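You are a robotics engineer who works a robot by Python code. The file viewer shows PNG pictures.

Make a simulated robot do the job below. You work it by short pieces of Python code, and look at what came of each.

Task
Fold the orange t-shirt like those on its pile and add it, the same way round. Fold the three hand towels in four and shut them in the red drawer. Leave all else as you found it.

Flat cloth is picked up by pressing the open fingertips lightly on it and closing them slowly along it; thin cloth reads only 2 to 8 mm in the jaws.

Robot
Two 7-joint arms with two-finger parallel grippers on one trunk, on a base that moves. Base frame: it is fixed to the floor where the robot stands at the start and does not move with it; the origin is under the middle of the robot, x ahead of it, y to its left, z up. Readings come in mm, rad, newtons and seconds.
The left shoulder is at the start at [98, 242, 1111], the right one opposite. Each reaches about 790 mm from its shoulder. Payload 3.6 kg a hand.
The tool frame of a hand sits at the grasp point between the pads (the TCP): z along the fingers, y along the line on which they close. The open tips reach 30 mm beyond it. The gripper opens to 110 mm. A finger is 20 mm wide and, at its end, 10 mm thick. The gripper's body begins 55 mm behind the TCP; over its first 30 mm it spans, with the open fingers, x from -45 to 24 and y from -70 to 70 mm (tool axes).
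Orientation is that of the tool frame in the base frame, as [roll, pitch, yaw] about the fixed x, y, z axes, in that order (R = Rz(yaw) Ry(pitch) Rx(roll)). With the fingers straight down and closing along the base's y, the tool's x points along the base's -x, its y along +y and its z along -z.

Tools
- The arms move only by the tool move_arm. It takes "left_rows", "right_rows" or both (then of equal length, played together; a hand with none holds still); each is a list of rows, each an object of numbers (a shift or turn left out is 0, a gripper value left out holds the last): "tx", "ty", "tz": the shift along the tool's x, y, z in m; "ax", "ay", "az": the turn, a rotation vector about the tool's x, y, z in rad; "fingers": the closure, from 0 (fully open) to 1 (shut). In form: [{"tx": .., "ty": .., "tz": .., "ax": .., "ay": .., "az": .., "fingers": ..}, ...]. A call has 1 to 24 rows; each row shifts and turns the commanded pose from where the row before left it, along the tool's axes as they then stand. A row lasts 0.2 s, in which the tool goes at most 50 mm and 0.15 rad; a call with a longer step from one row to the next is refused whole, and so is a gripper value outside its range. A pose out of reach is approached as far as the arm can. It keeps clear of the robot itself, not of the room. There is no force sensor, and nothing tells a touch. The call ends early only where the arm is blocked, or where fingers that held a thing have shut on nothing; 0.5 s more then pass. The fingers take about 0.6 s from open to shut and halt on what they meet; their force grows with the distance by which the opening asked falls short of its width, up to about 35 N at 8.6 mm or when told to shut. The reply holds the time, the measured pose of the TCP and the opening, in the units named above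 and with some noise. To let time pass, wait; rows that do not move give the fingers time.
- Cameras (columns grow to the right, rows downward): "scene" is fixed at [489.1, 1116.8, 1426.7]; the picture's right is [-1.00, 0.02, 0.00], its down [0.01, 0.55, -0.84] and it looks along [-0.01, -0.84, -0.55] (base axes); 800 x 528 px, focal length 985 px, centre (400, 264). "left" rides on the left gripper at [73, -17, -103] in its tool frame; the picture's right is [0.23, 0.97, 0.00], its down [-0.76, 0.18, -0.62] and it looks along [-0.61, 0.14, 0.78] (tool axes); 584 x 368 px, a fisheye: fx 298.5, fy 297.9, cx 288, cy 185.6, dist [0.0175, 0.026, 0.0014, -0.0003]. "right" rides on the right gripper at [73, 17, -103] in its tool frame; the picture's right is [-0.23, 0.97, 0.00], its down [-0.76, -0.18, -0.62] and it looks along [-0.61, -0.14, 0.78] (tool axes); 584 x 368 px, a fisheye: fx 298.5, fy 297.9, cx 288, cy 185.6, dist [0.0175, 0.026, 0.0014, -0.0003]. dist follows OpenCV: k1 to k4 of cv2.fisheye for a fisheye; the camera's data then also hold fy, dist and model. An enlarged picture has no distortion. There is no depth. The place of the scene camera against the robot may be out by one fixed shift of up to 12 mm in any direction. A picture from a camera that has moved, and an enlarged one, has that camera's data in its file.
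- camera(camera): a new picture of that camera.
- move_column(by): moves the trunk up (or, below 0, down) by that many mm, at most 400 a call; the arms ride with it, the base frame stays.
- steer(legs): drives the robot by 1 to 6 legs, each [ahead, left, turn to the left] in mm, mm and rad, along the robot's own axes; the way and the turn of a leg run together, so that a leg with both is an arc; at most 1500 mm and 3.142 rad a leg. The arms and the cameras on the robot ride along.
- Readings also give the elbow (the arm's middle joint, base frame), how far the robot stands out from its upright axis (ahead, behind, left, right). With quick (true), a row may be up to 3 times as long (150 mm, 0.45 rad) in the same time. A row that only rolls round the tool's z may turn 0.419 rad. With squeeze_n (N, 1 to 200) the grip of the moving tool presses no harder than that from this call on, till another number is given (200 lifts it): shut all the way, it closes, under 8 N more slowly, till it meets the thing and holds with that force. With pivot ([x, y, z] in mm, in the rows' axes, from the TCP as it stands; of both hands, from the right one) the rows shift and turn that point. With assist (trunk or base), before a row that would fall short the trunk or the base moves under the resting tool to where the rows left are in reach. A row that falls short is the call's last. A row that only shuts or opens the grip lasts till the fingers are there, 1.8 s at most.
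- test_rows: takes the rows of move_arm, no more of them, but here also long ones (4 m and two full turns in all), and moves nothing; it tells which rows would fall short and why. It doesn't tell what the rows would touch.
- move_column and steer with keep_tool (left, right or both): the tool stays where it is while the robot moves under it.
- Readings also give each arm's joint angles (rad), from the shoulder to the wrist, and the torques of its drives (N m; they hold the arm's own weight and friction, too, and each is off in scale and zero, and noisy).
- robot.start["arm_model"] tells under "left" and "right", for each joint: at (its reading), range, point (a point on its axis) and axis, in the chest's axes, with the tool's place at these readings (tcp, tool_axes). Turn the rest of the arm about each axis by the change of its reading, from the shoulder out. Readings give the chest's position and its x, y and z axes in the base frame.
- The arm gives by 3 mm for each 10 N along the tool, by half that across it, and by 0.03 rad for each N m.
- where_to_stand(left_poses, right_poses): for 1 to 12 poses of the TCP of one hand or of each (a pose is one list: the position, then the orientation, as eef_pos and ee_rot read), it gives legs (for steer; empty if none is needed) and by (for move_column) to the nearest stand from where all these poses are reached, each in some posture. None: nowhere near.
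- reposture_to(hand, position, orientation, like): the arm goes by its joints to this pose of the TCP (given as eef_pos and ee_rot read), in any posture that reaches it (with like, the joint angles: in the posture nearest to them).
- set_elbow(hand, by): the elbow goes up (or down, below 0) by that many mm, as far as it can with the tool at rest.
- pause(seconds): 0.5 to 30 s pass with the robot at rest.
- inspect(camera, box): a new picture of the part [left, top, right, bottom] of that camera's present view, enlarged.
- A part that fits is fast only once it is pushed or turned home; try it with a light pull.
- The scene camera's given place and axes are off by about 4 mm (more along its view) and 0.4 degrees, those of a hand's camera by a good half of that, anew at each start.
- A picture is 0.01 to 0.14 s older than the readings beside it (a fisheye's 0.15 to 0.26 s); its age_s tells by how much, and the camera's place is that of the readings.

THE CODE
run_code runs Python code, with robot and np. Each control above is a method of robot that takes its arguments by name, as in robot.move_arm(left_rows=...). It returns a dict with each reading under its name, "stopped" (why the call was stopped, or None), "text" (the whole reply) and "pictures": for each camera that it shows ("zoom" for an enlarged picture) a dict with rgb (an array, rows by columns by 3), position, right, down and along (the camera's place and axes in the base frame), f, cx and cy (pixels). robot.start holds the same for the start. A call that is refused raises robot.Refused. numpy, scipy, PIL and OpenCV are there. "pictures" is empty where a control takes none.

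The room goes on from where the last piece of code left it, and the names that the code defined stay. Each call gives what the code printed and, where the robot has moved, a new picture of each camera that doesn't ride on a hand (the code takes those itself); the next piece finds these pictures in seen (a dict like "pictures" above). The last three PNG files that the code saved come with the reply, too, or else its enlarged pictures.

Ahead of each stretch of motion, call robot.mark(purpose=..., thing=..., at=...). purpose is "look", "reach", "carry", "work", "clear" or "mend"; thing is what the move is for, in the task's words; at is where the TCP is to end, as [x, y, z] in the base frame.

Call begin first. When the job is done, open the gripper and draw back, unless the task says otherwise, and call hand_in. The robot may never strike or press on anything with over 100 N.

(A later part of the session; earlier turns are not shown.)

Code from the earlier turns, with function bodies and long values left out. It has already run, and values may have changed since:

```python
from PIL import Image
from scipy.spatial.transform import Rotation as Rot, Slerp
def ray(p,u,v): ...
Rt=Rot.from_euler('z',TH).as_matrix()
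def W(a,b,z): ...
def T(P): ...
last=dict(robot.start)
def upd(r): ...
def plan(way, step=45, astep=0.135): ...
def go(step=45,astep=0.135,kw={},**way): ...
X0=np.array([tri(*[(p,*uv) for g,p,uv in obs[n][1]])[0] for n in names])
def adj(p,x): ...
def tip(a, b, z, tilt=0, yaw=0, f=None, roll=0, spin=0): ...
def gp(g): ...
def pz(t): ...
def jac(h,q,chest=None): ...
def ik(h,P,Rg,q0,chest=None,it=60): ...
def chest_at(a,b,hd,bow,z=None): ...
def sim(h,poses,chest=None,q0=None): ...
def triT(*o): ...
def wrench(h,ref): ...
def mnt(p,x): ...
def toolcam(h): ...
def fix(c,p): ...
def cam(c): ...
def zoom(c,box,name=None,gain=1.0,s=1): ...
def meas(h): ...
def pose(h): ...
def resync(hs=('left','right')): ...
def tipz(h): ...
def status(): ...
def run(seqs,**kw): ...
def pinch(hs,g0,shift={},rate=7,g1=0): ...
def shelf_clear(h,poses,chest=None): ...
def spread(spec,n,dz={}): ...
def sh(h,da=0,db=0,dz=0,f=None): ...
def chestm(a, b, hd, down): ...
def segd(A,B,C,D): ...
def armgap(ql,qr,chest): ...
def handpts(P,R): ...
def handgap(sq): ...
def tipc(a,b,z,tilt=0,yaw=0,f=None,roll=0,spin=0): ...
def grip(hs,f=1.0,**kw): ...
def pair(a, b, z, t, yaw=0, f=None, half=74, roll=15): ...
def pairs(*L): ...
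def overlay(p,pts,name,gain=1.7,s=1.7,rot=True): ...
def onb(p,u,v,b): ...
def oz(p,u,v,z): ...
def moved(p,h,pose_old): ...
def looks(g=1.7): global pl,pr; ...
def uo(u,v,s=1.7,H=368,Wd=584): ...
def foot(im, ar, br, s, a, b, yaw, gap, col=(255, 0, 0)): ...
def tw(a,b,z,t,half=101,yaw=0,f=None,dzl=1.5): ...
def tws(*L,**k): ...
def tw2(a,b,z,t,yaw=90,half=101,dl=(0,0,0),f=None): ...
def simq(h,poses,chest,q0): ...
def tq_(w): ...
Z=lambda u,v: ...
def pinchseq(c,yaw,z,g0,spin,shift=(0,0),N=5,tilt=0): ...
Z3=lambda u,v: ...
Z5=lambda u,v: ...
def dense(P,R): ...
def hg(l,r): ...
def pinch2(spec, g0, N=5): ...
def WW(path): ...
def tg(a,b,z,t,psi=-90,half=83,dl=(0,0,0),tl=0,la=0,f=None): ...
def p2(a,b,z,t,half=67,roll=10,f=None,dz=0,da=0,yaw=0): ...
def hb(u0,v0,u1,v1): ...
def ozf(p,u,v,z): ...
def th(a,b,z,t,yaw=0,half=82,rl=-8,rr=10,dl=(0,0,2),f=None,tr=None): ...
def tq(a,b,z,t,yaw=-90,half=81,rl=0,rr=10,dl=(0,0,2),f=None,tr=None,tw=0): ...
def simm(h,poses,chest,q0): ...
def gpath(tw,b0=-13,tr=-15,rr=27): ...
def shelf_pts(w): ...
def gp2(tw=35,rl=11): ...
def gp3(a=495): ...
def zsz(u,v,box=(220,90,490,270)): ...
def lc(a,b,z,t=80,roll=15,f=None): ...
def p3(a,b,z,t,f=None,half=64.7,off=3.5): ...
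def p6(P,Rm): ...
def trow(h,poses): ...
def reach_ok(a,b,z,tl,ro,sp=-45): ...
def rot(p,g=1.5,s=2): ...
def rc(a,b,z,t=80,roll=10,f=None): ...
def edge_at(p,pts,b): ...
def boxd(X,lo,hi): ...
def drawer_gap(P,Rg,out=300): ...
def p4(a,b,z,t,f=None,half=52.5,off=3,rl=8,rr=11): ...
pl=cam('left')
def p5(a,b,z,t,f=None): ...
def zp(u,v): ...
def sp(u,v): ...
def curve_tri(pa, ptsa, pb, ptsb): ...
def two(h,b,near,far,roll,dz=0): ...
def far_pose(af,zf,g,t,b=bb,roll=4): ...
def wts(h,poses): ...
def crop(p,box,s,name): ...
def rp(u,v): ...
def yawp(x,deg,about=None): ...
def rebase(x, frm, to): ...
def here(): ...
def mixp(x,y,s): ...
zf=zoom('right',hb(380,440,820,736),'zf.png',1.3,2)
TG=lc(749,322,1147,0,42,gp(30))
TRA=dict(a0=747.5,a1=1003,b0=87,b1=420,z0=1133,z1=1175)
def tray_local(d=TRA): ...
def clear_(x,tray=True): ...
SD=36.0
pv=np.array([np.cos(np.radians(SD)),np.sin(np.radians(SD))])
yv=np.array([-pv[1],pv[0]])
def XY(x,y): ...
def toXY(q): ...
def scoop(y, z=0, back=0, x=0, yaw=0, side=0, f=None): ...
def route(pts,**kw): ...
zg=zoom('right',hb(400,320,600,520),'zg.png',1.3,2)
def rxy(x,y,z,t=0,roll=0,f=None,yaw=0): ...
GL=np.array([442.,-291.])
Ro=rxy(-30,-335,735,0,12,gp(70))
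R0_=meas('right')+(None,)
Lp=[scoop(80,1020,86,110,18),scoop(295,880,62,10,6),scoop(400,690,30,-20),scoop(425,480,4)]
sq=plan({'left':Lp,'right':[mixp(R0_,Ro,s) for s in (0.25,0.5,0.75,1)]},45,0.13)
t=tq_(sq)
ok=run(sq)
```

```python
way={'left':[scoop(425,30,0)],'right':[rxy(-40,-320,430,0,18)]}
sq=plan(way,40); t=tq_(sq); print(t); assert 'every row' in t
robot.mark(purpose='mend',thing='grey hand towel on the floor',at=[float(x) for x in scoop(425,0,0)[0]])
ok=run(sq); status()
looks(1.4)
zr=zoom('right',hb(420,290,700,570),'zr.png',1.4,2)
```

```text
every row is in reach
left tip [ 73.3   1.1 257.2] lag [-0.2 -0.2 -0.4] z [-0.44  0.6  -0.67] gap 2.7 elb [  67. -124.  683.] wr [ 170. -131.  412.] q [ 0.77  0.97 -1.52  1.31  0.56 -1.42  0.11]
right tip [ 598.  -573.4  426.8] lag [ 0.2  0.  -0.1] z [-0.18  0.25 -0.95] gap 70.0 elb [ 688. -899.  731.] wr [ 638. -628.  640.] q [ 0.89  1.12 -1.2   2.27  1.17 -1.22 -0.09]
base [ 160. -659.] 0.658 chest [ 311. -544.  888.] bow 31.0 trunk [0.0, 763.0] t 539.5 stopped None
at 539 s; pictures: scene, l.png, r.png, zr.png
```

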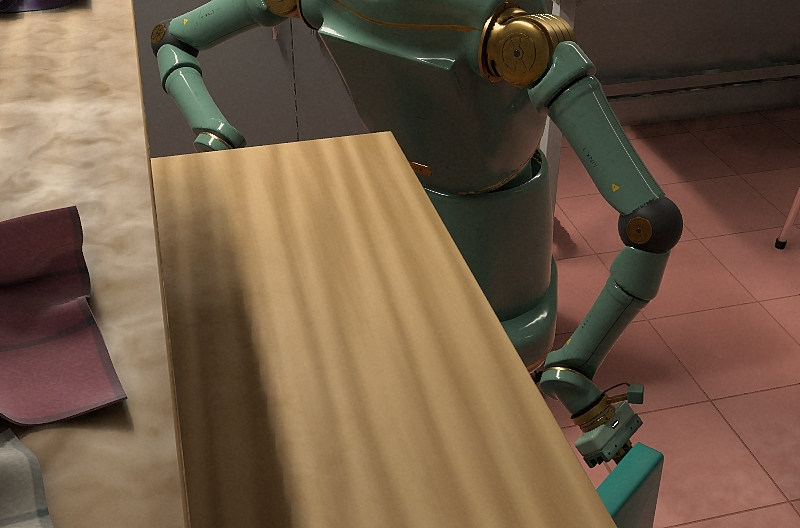

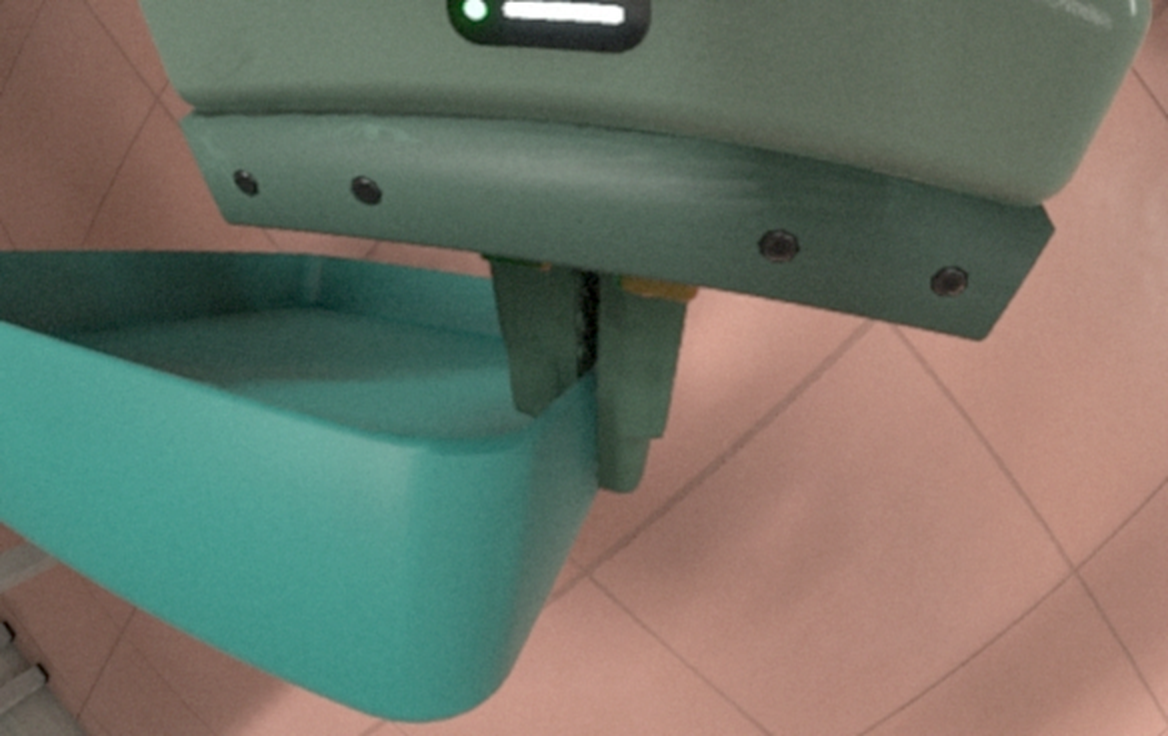

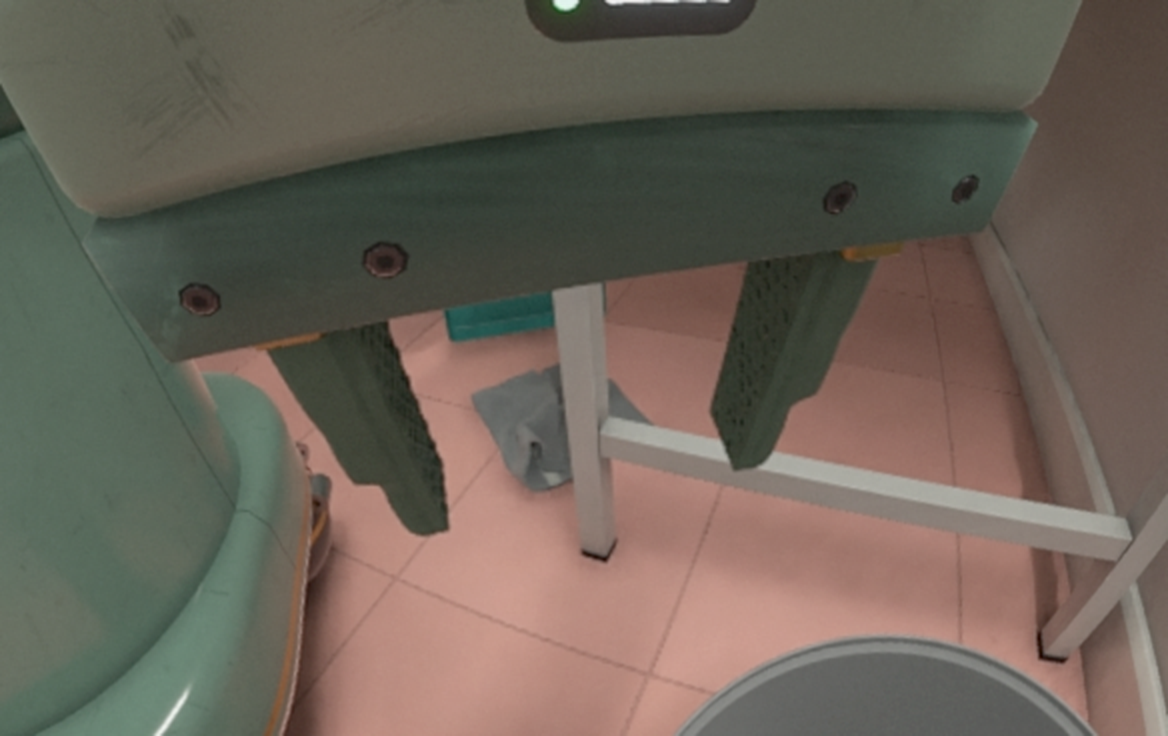

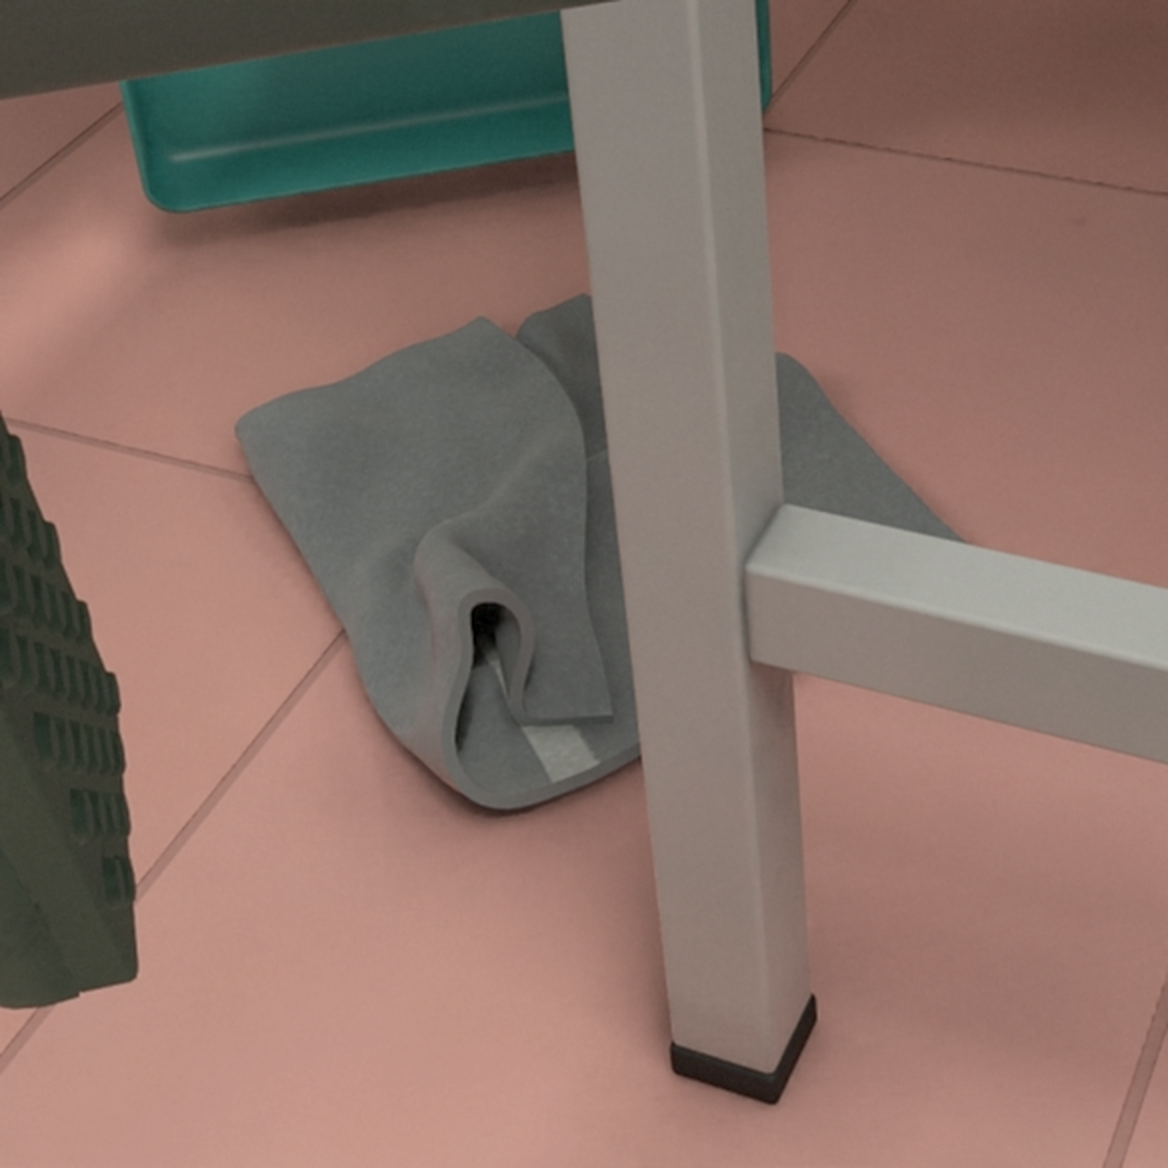

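```python
X,e=triT((zr,*zp(487,592)),(zf,*zp(516,803))); print('ridge',X,e,toXY(X))
X,e=triT((zr,*zp(612,717)),(zf,*zp(549,803))); print('flap corner',X,e,toXY(X))
X,e=triT((zr,*zp(483,317)),(zf,*zp(290,557))); print('trail flap corner',X,e,toXY(X))
X,e=triT((zr,*zp(585,294)),(zf,*zp(331,508))); print('trail corner',X,e,toXY(X))
X,e=triT((zr,*zp(776,1103)),(zg,*zp(468,940))); print('foot',X,e,toXY(X))
for uv in [(672,1072),(776,1103),(817,1020)]: q=oz(zr,*zp(*uv),0); print('foot',q,toXY(q))
for uv in [(238,432),(483,317),(585,294),(500,808)]: q=oz(zr,*zp(*uv),5); print('towel',q,toXY(q))
def ony(p,u,v,y):
    o,d=ray(p,u,v);o=T(o);d=T(d);s=(y-(o[:2]-GL)@yv)/(d[:2]@yv);q=o+s*d;return np.array([(q[:2]-GL)@pv,y,q[2]]).round(1)
for uv in [(122,84),(143,185),(180,212),(380,181),(572,151),(772,95),(768,5)]: print('rim',ony(zr,*zp(*uv),425))
```

```text
ridge [ 321.1 -190.2   49.5] [1.4, 1.4] [-39. 153.  50.]
flap corner [ 353.5 -184.8   -2.2] [2.5, 2.5] [ -9. 138.  -2.]
trail flap corner [202.1   5.5   2.3] [2.9, 2.9] [-20. 381.   2.]
trail corner [235.1  35.3   1.6] [2.4, 2.4] [ 24. 386.   2.]
foot [ 467.8 -318.    18.8] [2.7, 2.7] [  5. -37.  19.]
foot [ 433. -306.    0.] [-16.  -7.   0.]
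foot [ 464. -305.    0.] [ 10. -24.   0.]
foot [ 464. -275.    0.] [27.  0.  0.]
towel [152. -95.   5.] [-119.  329.    5.]
towel [206.   5.   5.] [-17. 378.   5.]
towel [239.  33.   5.] [ 26. 381.   5.]
towel [ 343. -237.    5.] [-48. 102.   5.]
rim [-141.1  425.   113.2]
rim [-142.5  425.    66.9]
rim [-130.7  425.    51.6]
rim [-48.3 425.   50. ]
rim [ 32.7 425.   48.5]
rim [120.  425.   58.8]
rim [121.  425.  100.9]
at 539 s; pictures: none, as the robot has not moved
```

```python
def S(y,z=0,back=0,x=0,yaw=0,side=0): return scoop(y,z+Z0,back,x+X0,yaw,side+S0_)
Z0=-17;X0=12;S0_=-1.2
def tor(): return np.array(last['left_joint torques'])
ok=go(step=20,left=[S(415,8)]); status(); print(tor())
zr=zoom('right',hb(430,290,630,420),'zr.png',1.4,2)
```

```text
STOP stopped in row 3 (left hand): the arm was blocked; the commanded pose is now the measured one {'left': 11.5}
time_s: 540.8
left_eef_pos: [96.9, 4.9, 254.1]
left_ee_rot: [3.124, -0.848, 2.447]
left_finger_gap: 2.7
left_joint angles: [0.77, 0.843, -1.522, 1.117, 0.511, -1.342, 0.091]
left_joint torques: [4.57, 7.78, 2.43, -0.15, -0.35, 0.01, 0.27]
left_elbow: [118.1, -117.0, 655.2]
right_eef_pos: [722.1, -426.0, 458.0]
right_ee_rot: [-3.141, 0.314, -0.707]
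right_finger_gap: 70.0
right_joint angles: [0.892, 1.122, -1.201, 2.274, 1.168, -1.218, -0.091]
right_joint torques: [6.08, 7.75, 2.84, 7.1, 0.36, 0.4
left tip [ 82.3   0.6 226.8] lag [0. 0. 0.] z [-0.44  0.61 -0.66] gap 2.7 elb [  88. -141.  655.] wr [ 179. -134.  380.] q [ 0.77  0.84 -1.52  1.12  0.51 -1.34  0.09]
right tip [ 598.3 -574.2  426.4] lag [ 0.5 -0.9 -0.5] z [-0.18  0.25 -0.95] gap 70.0 elb [ 688. -899.  731.] wr [ 638. -629.  639.] q [ 0.89  1.12 -1.2   2.27  1.17 -1.22 -0.09]
base [ 161. -659.] 0.658 chest [ 311. -545.  888.] bow 31.0 trunk [-1.0, 762.0] t 540.8 stopped stopped in row 3 (left hand): the arm was blocked; the commanded pose is now the measured one
[ 4.57  7.78  2.43 -0.15 -0.35  0.01  0.27]
at 541 s; pictures: scene, zr.png
```

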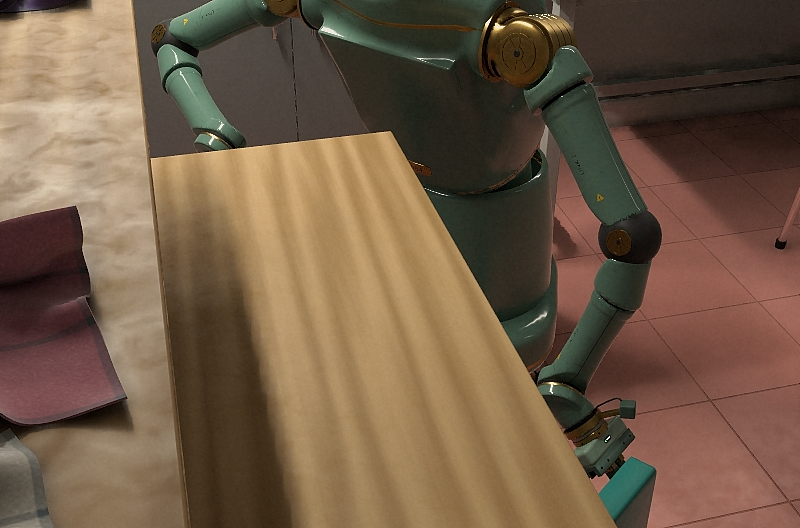

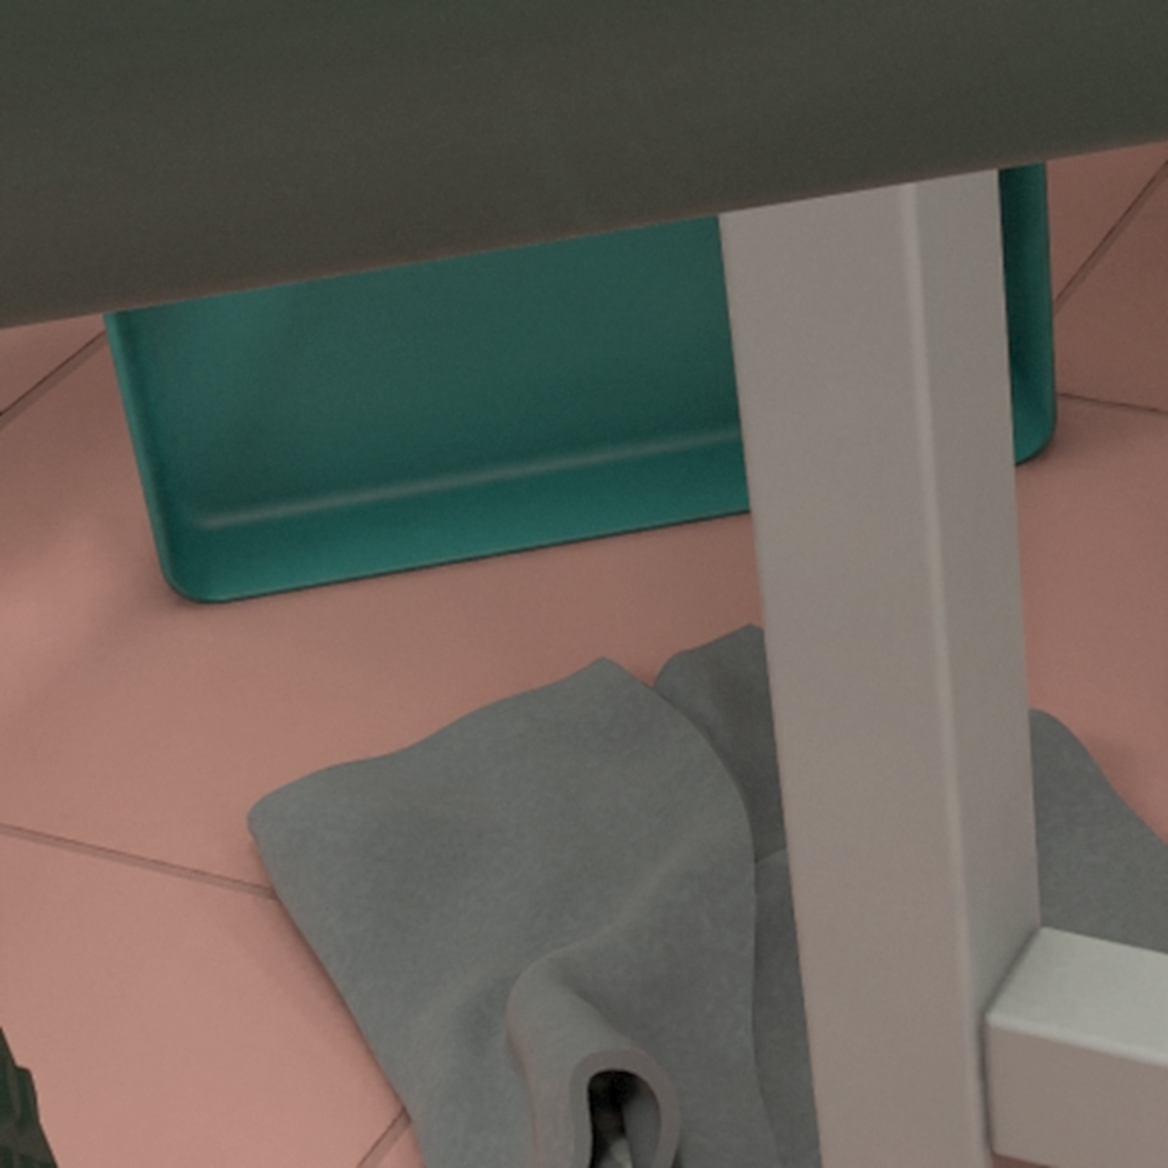

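```python
def tray_now():
    P,R=meas('left'); Q=Rt.T@(R@TG[1].T)@Rt
    lip=toXY(T(P+R@((W((TRA['a0']+TRA['a1'])/2,TRA['b0'],TRA['z1'])-TG[0])@TG[1])))
    e=Rot.from_matrix(Q).as_euler('ZYX',degrees=True)
    q=T(P+R@((W((TRA['a0']+TRA['a1'])/2,TRA['b0'],TRA['z1'])-TG[0])@TG[1]))
    return dict(x=lip[0],y=lip[1],z=round(q[2],1),yaw=round(e[0]-SD,1),side=round(e[1],1),back=round(90-e[2],1))
print(tray_now())
pl_old=pl; looks(1.4)
for uv in [(215,602),(480,560),(748,513),(1020,463)]: print('rim on floor',toXY(oz(zr,*zp(*uv),0)))
Image.fromarray(np.hstack([pl_old['rgb'][::-1,::-1],pl['rgb'][::-1,::-1]])).resize((1752,552)).save('c.png')
```

```text
{'x': np.float64(9.0), 'y': np.float64(422.0), 'z': np.float64(0.5), 'yaw': np.float64(0.0), 'side': np.float64(-0.7), 'back': np.float64(-0.6)}
rim on floor [-125.  453.    0.]
rim on floor [-46. 450.   0.]
rim on floor [ 37. 450.   0.]
rim on floor [123. 451.   0.]
at 541 s; pictures: l.png, r.png, c.png
```

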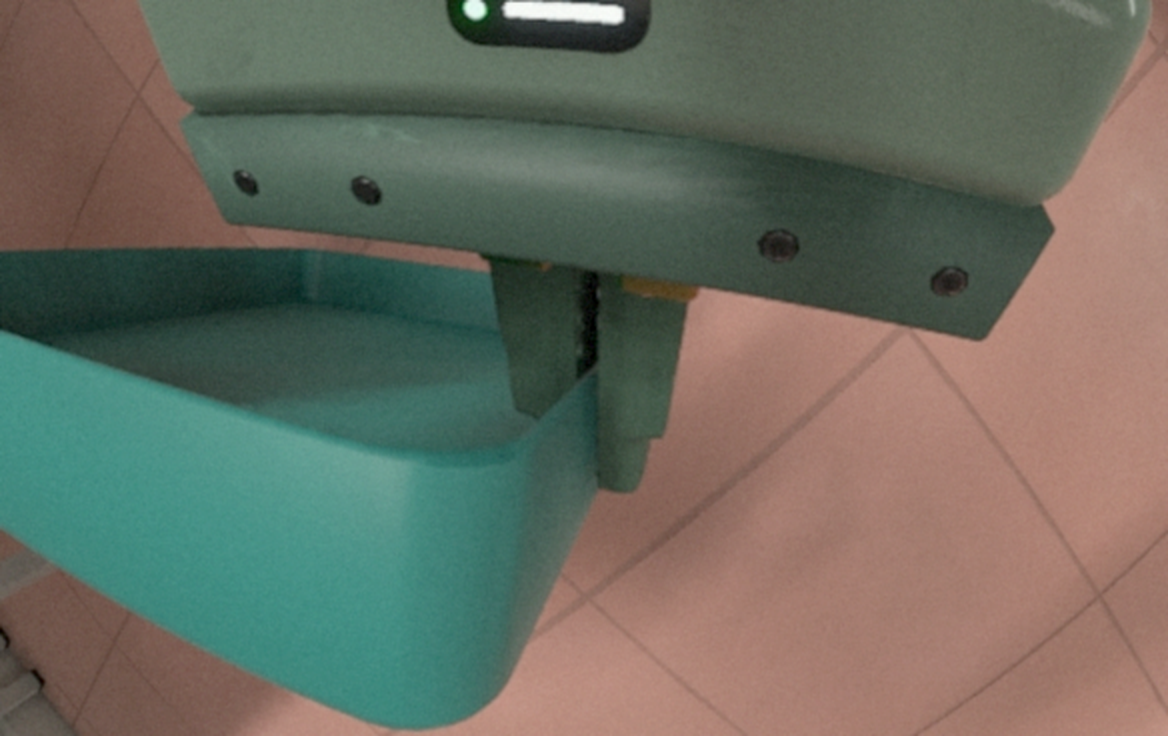

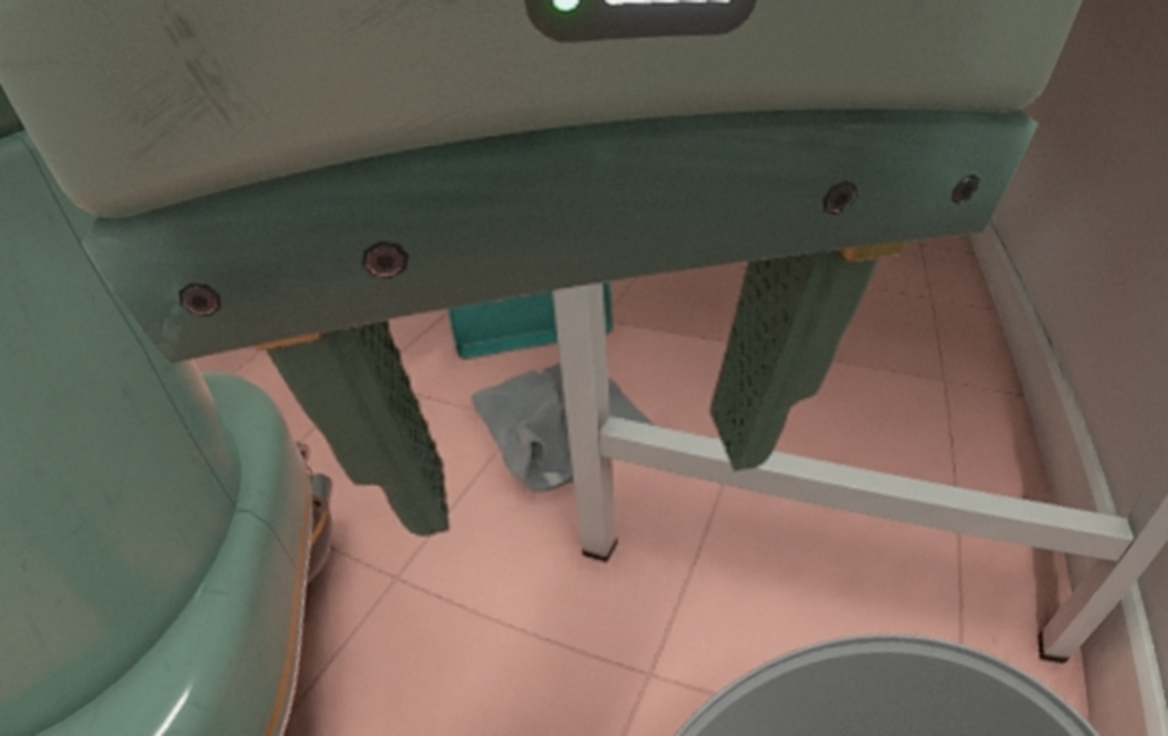

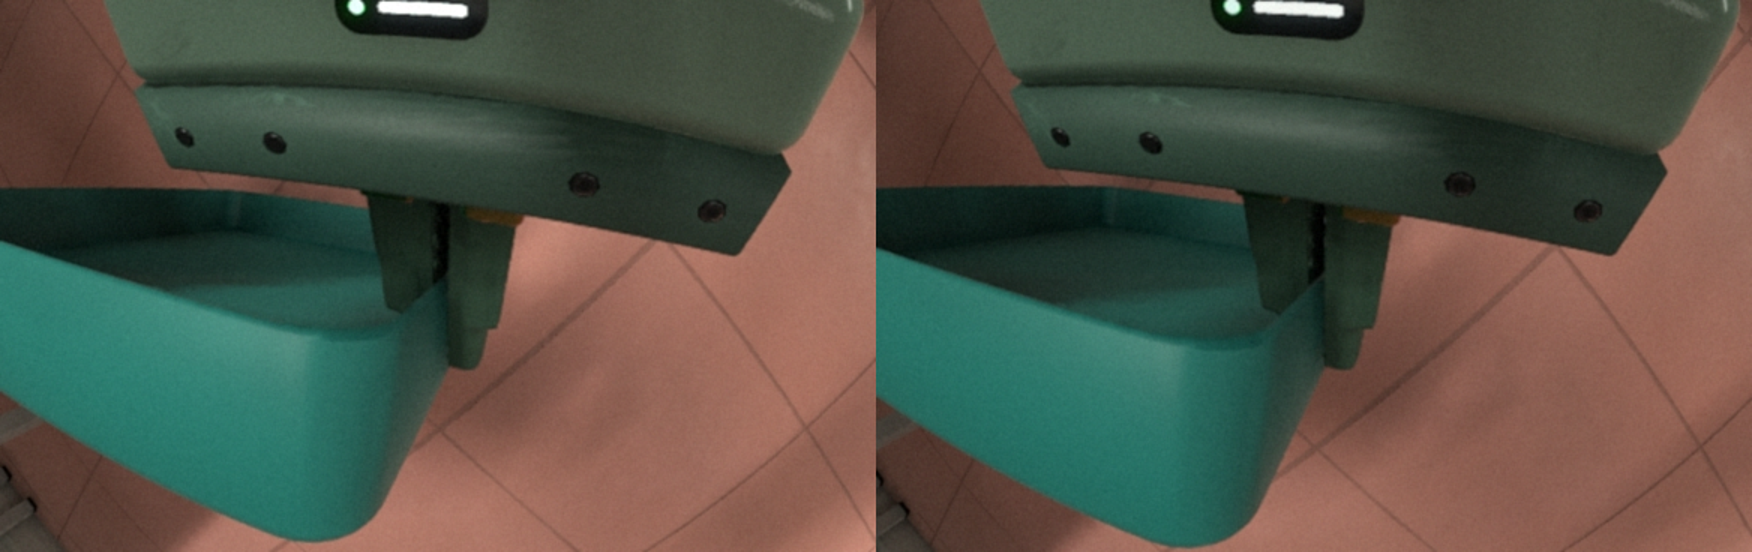

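```python
Z0=0;X0=9;S0_=-0.7
robot.mark(purpose='mend',thing='grey hand towel on the floor',at=[float(x) for x in S(25,1,-1.5)[0]])
ok=go(step=[15,32],left=[S(410,1.5,-1.5),S(270,1.0,-1.5)]); status(); print(tray_now(),tor())
zr=zoom('right',hb(420,290,700,570),'zr.png',1.4,2)
zl=zoom('left',hb(250,200,620,400),'zl.png',1.6,2)
```

```text
left tip [ 173.6 -124.7  228.8] lag [0.5 0.4 0.9] z [-0.45  0.63 -0.63] gap 2.7 elb [ 118. -192.  611.] wr [ 272. -264.  376.] q [ 0.7   0.61 -1.42  1.27  0.63 -1.88  0.33]
right tip [ 598.4 -573.9  426.7] lag [ 0.6 -0.5 -0.2] z [-0.18  0.25 -0.95] gap 70.0 elb [ 689. -898.  732.] wr [ 638. -629.  639.] q [ 0.89  1.12 -1.2   2.27  1.17 -1.22 -0.09]
base [ 160. -659.] 0.658 chest [ 311. -545.  888.] bow 31.0 trunk [-1.0, 762.0] t 542.7 stopped None
{'x': np.float64(11.0), 'y': np.float64(276.0), 'z': np.float64(2.6), 'yaw': np.float64(0.0), 'side': np.float64(-1.0), 'back': np.float64(-2.7)} [3.16 1.76 1.27 3.75 0.07 1.12 0.29]
at 543 s; pictures: scene, zr.png, zl.png
```

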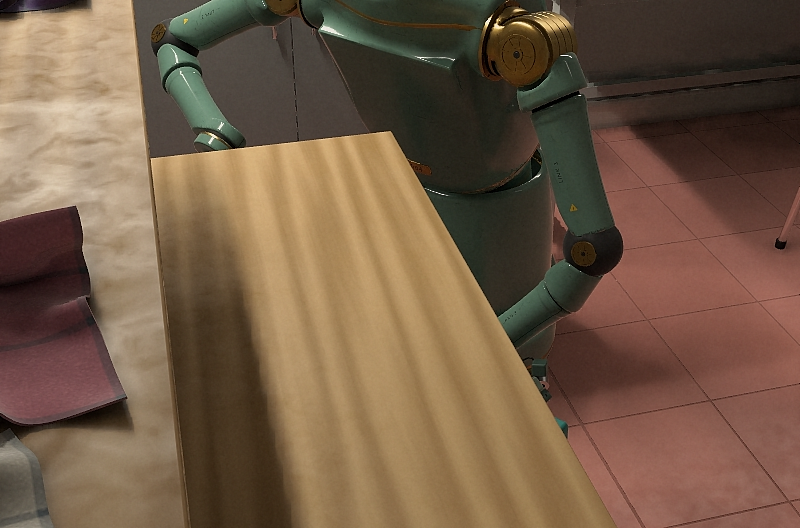

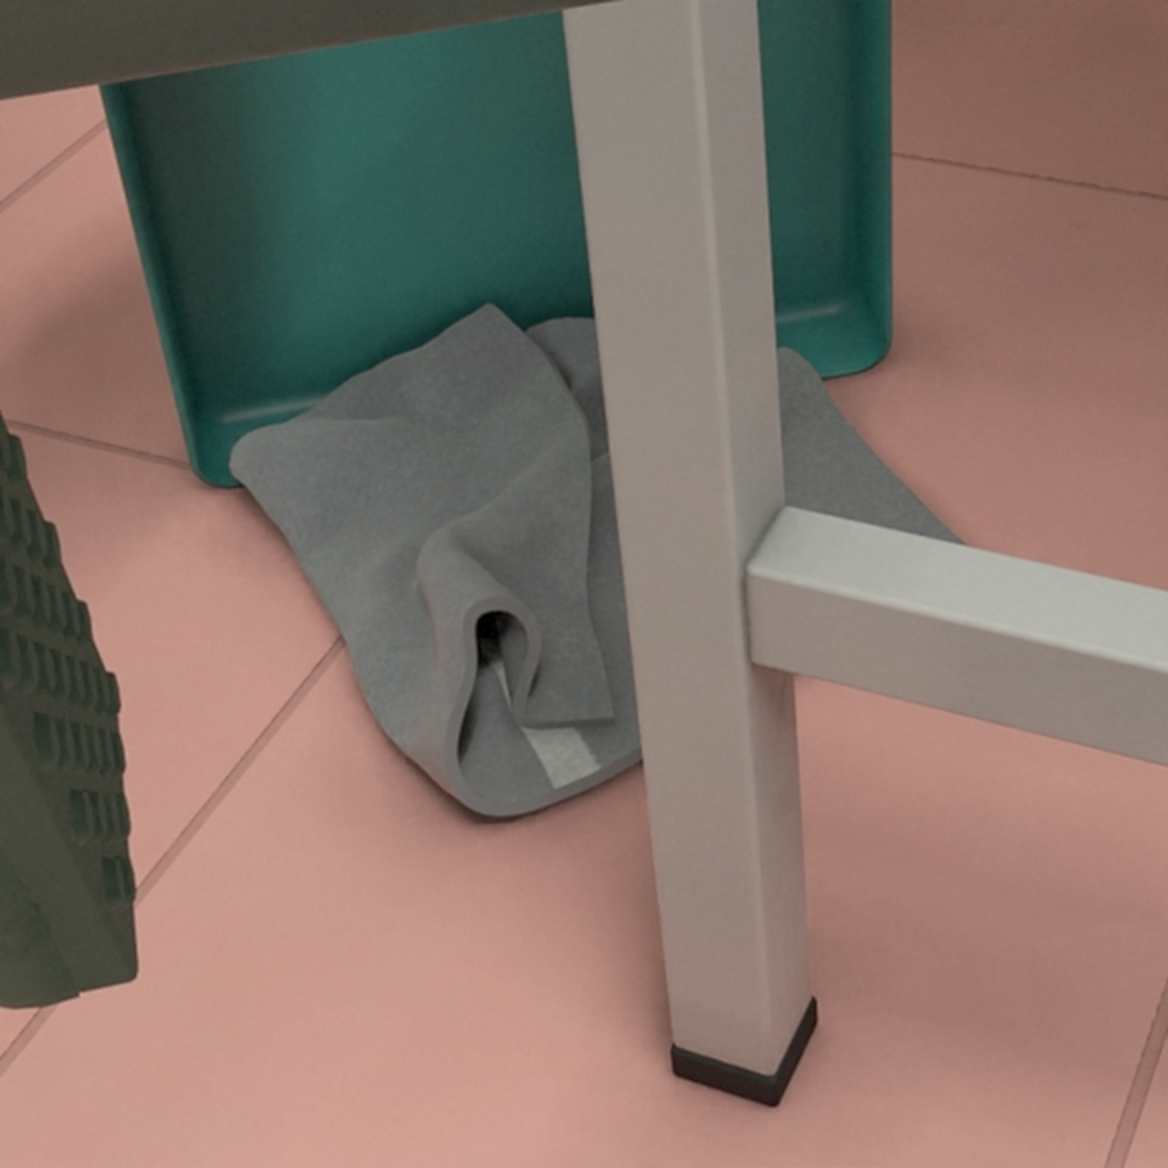

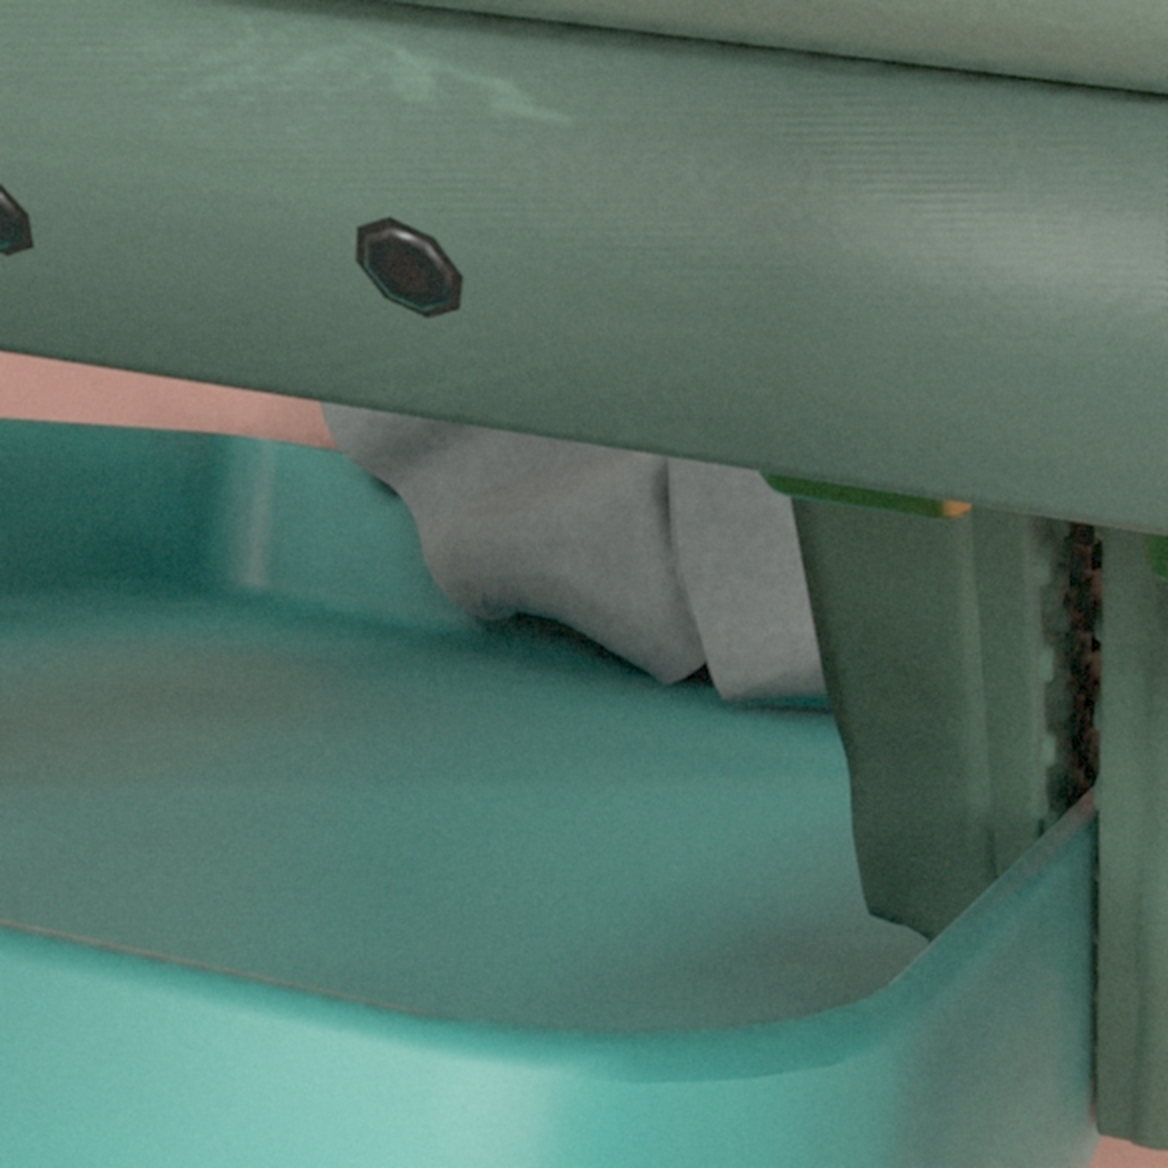

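```python
ok=go(step=30,left=[S(245,2.5,-1.5),S(135,2.5,-1.5)]); status(); print(tray_now(),tor())
zr=zoom('right',hb(420,290,700,570),'zr.png',1.4,2)
zl=zoom('left',hb(250,200,620,400),'zl.png',1.6,2)
```

```text
left tip [ 253.2 -233.7  229.7] lag [0.7 0.6 0.3] z [-0.45  0.63 -0.63] gap 2.7 elb [ 169. -266.  575.] wr [ 352. -374.  377.] q [ 0.66  0.3  -1.35  1.18  0.69 -2.19  0.48]
right tip [ 598.6 -573.8  426.8] lag [ 0.8 -0.4 -0.1] z [-0.18  0.25 -0.95] gap 70.0 elb [ 689. -898.  732.] wr [ 638. -629.  640.] q [ 0.89  1.12 -1.2   2.27  1.17 -1.22 -0.09]
base [ 160. -659.] 0.658 chest [ 311. -545.  888.] bow 31.0 trunk [-1.0, 762.0] t 544.1 stopped None
{'x': np.float64(12.0), 'y': np.float64(141.0), 'z': np.float64(3.8), 'yaw': np.float64(0.1), 'side': np.float64(-1.1), 'back': np.float64(-2.8)} [ 2.94 -2.26  0.91  4.5   0.27  1.22  0.2 ]
at 545 s; pictures: scene, zr.png, zl.png
```

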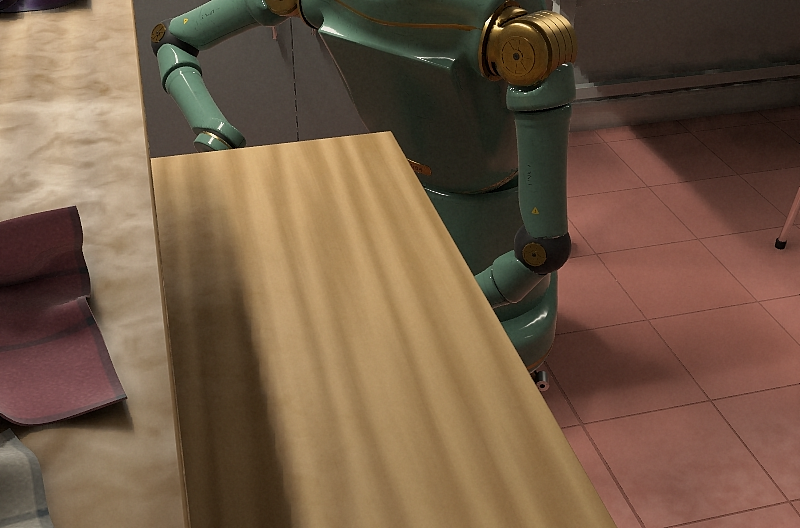

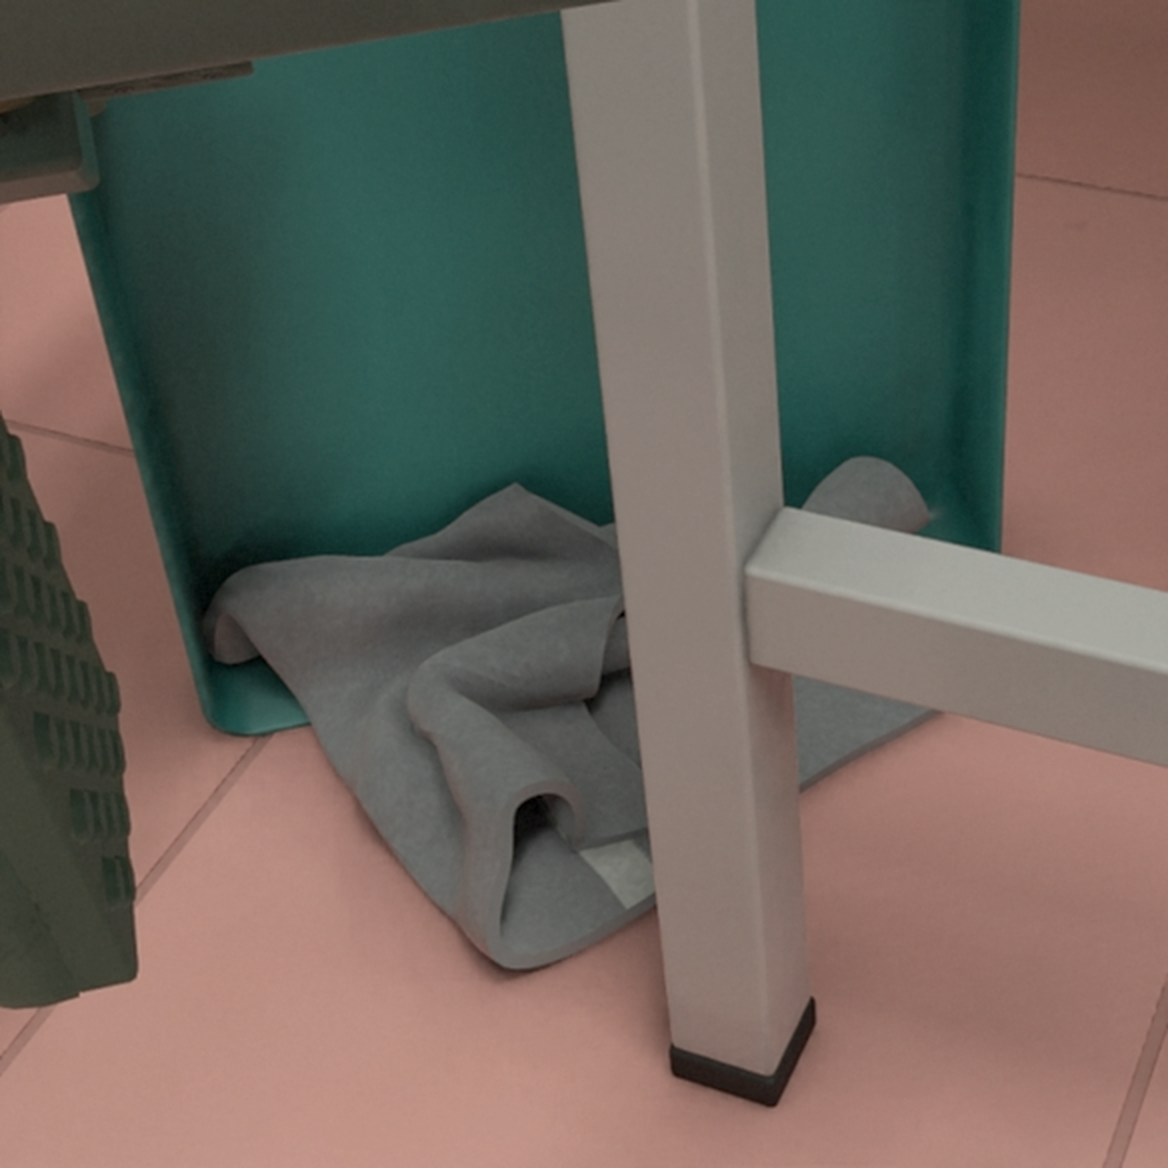

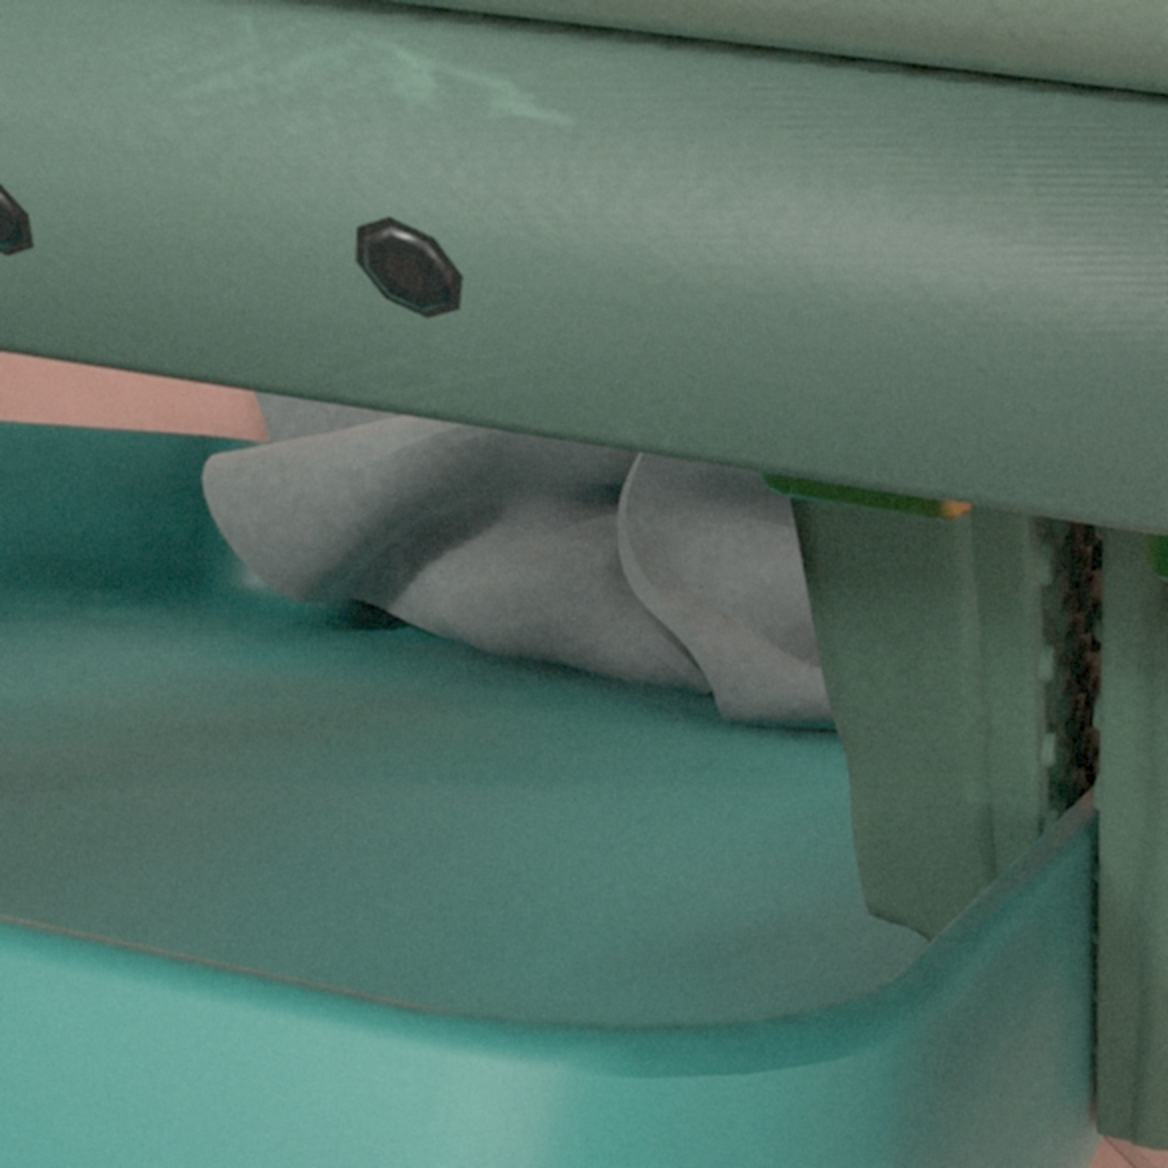

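```python
print('rim',toXY(oz(zr,*zp(245,735),1)),toXY(oz(zr,*zp(300,727),1)))
print('leg',[toXY(oz(zr,*zp(*uv),0)) for uv in [(672,1072),(776,1105),(817,1022)]])
way=[S(100,4,-1.5,10),S(38,4,-1,12)]
print([clear_(x) for x in way])
ok=go(step=25,left=way); status(); print(tray_now(),tor())
zr=zoom('right',hb(440,330,720,610),'zr.png',1.4,2)
zl=zoom('left',hb(250,200,620,400),'zl.png',1.6,2)
```

```text
rim [-125.  163.    1.] [-108.  161.    1.]
leg [array([-16.,  -7.,   0.]), array([  9., -25.,   0.]), array([27., -1.,  0.])]
[({'table': 369, 'drawer': 266, 'handle': 327, 'shelf': 803, 'leg': 20, 'bar': 67}, 2), ({'table': 363, 'drawer': 265, 'handle': 347, 'shelf': 793, 'leg': 10, 'bar': 23}, 2)]
left tip [ 318.  -304.2  230.1] lag [ 0.  -0.  -0.5] z [-0.44  0.62 -0.64] gap 2.7 elb [ 231. -325.  571.] wr [ 415. -442.  380.] q [ 0.7   0.03 -1.36  0.94  0.71 -2.23  0.52]
right tip [ 598.6 -573.6  427.1] lag [ 0.8 -0.2  0.2] z [-0.18  0.25 -0.95] gap 70.0 elb [ 688. -899.  732.] wr [ 638. -629.  640.] q [ 0.89  1.12 -1.2   2.27  1.17 -1.22 -0.09]
base [ 160. -659.] 0.658 chest [ 311. -545.  888.] bow 31.0 trunk [-1.0, 762.0] t 546.3 stopped None
{'x': np.float64(23.0), 'y': np.float64(43.0), 'z': np.float64(4.4), 'yaw': np.float64(0.3), 'side': np.float64(-1.1), 'back': np.float64(-1.9)} [ 4.41 -5.66  0.38  4.1  -0.06  0.45  0.2 ]
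at 546 s; pictures: scene, zr.png, zl.png
```

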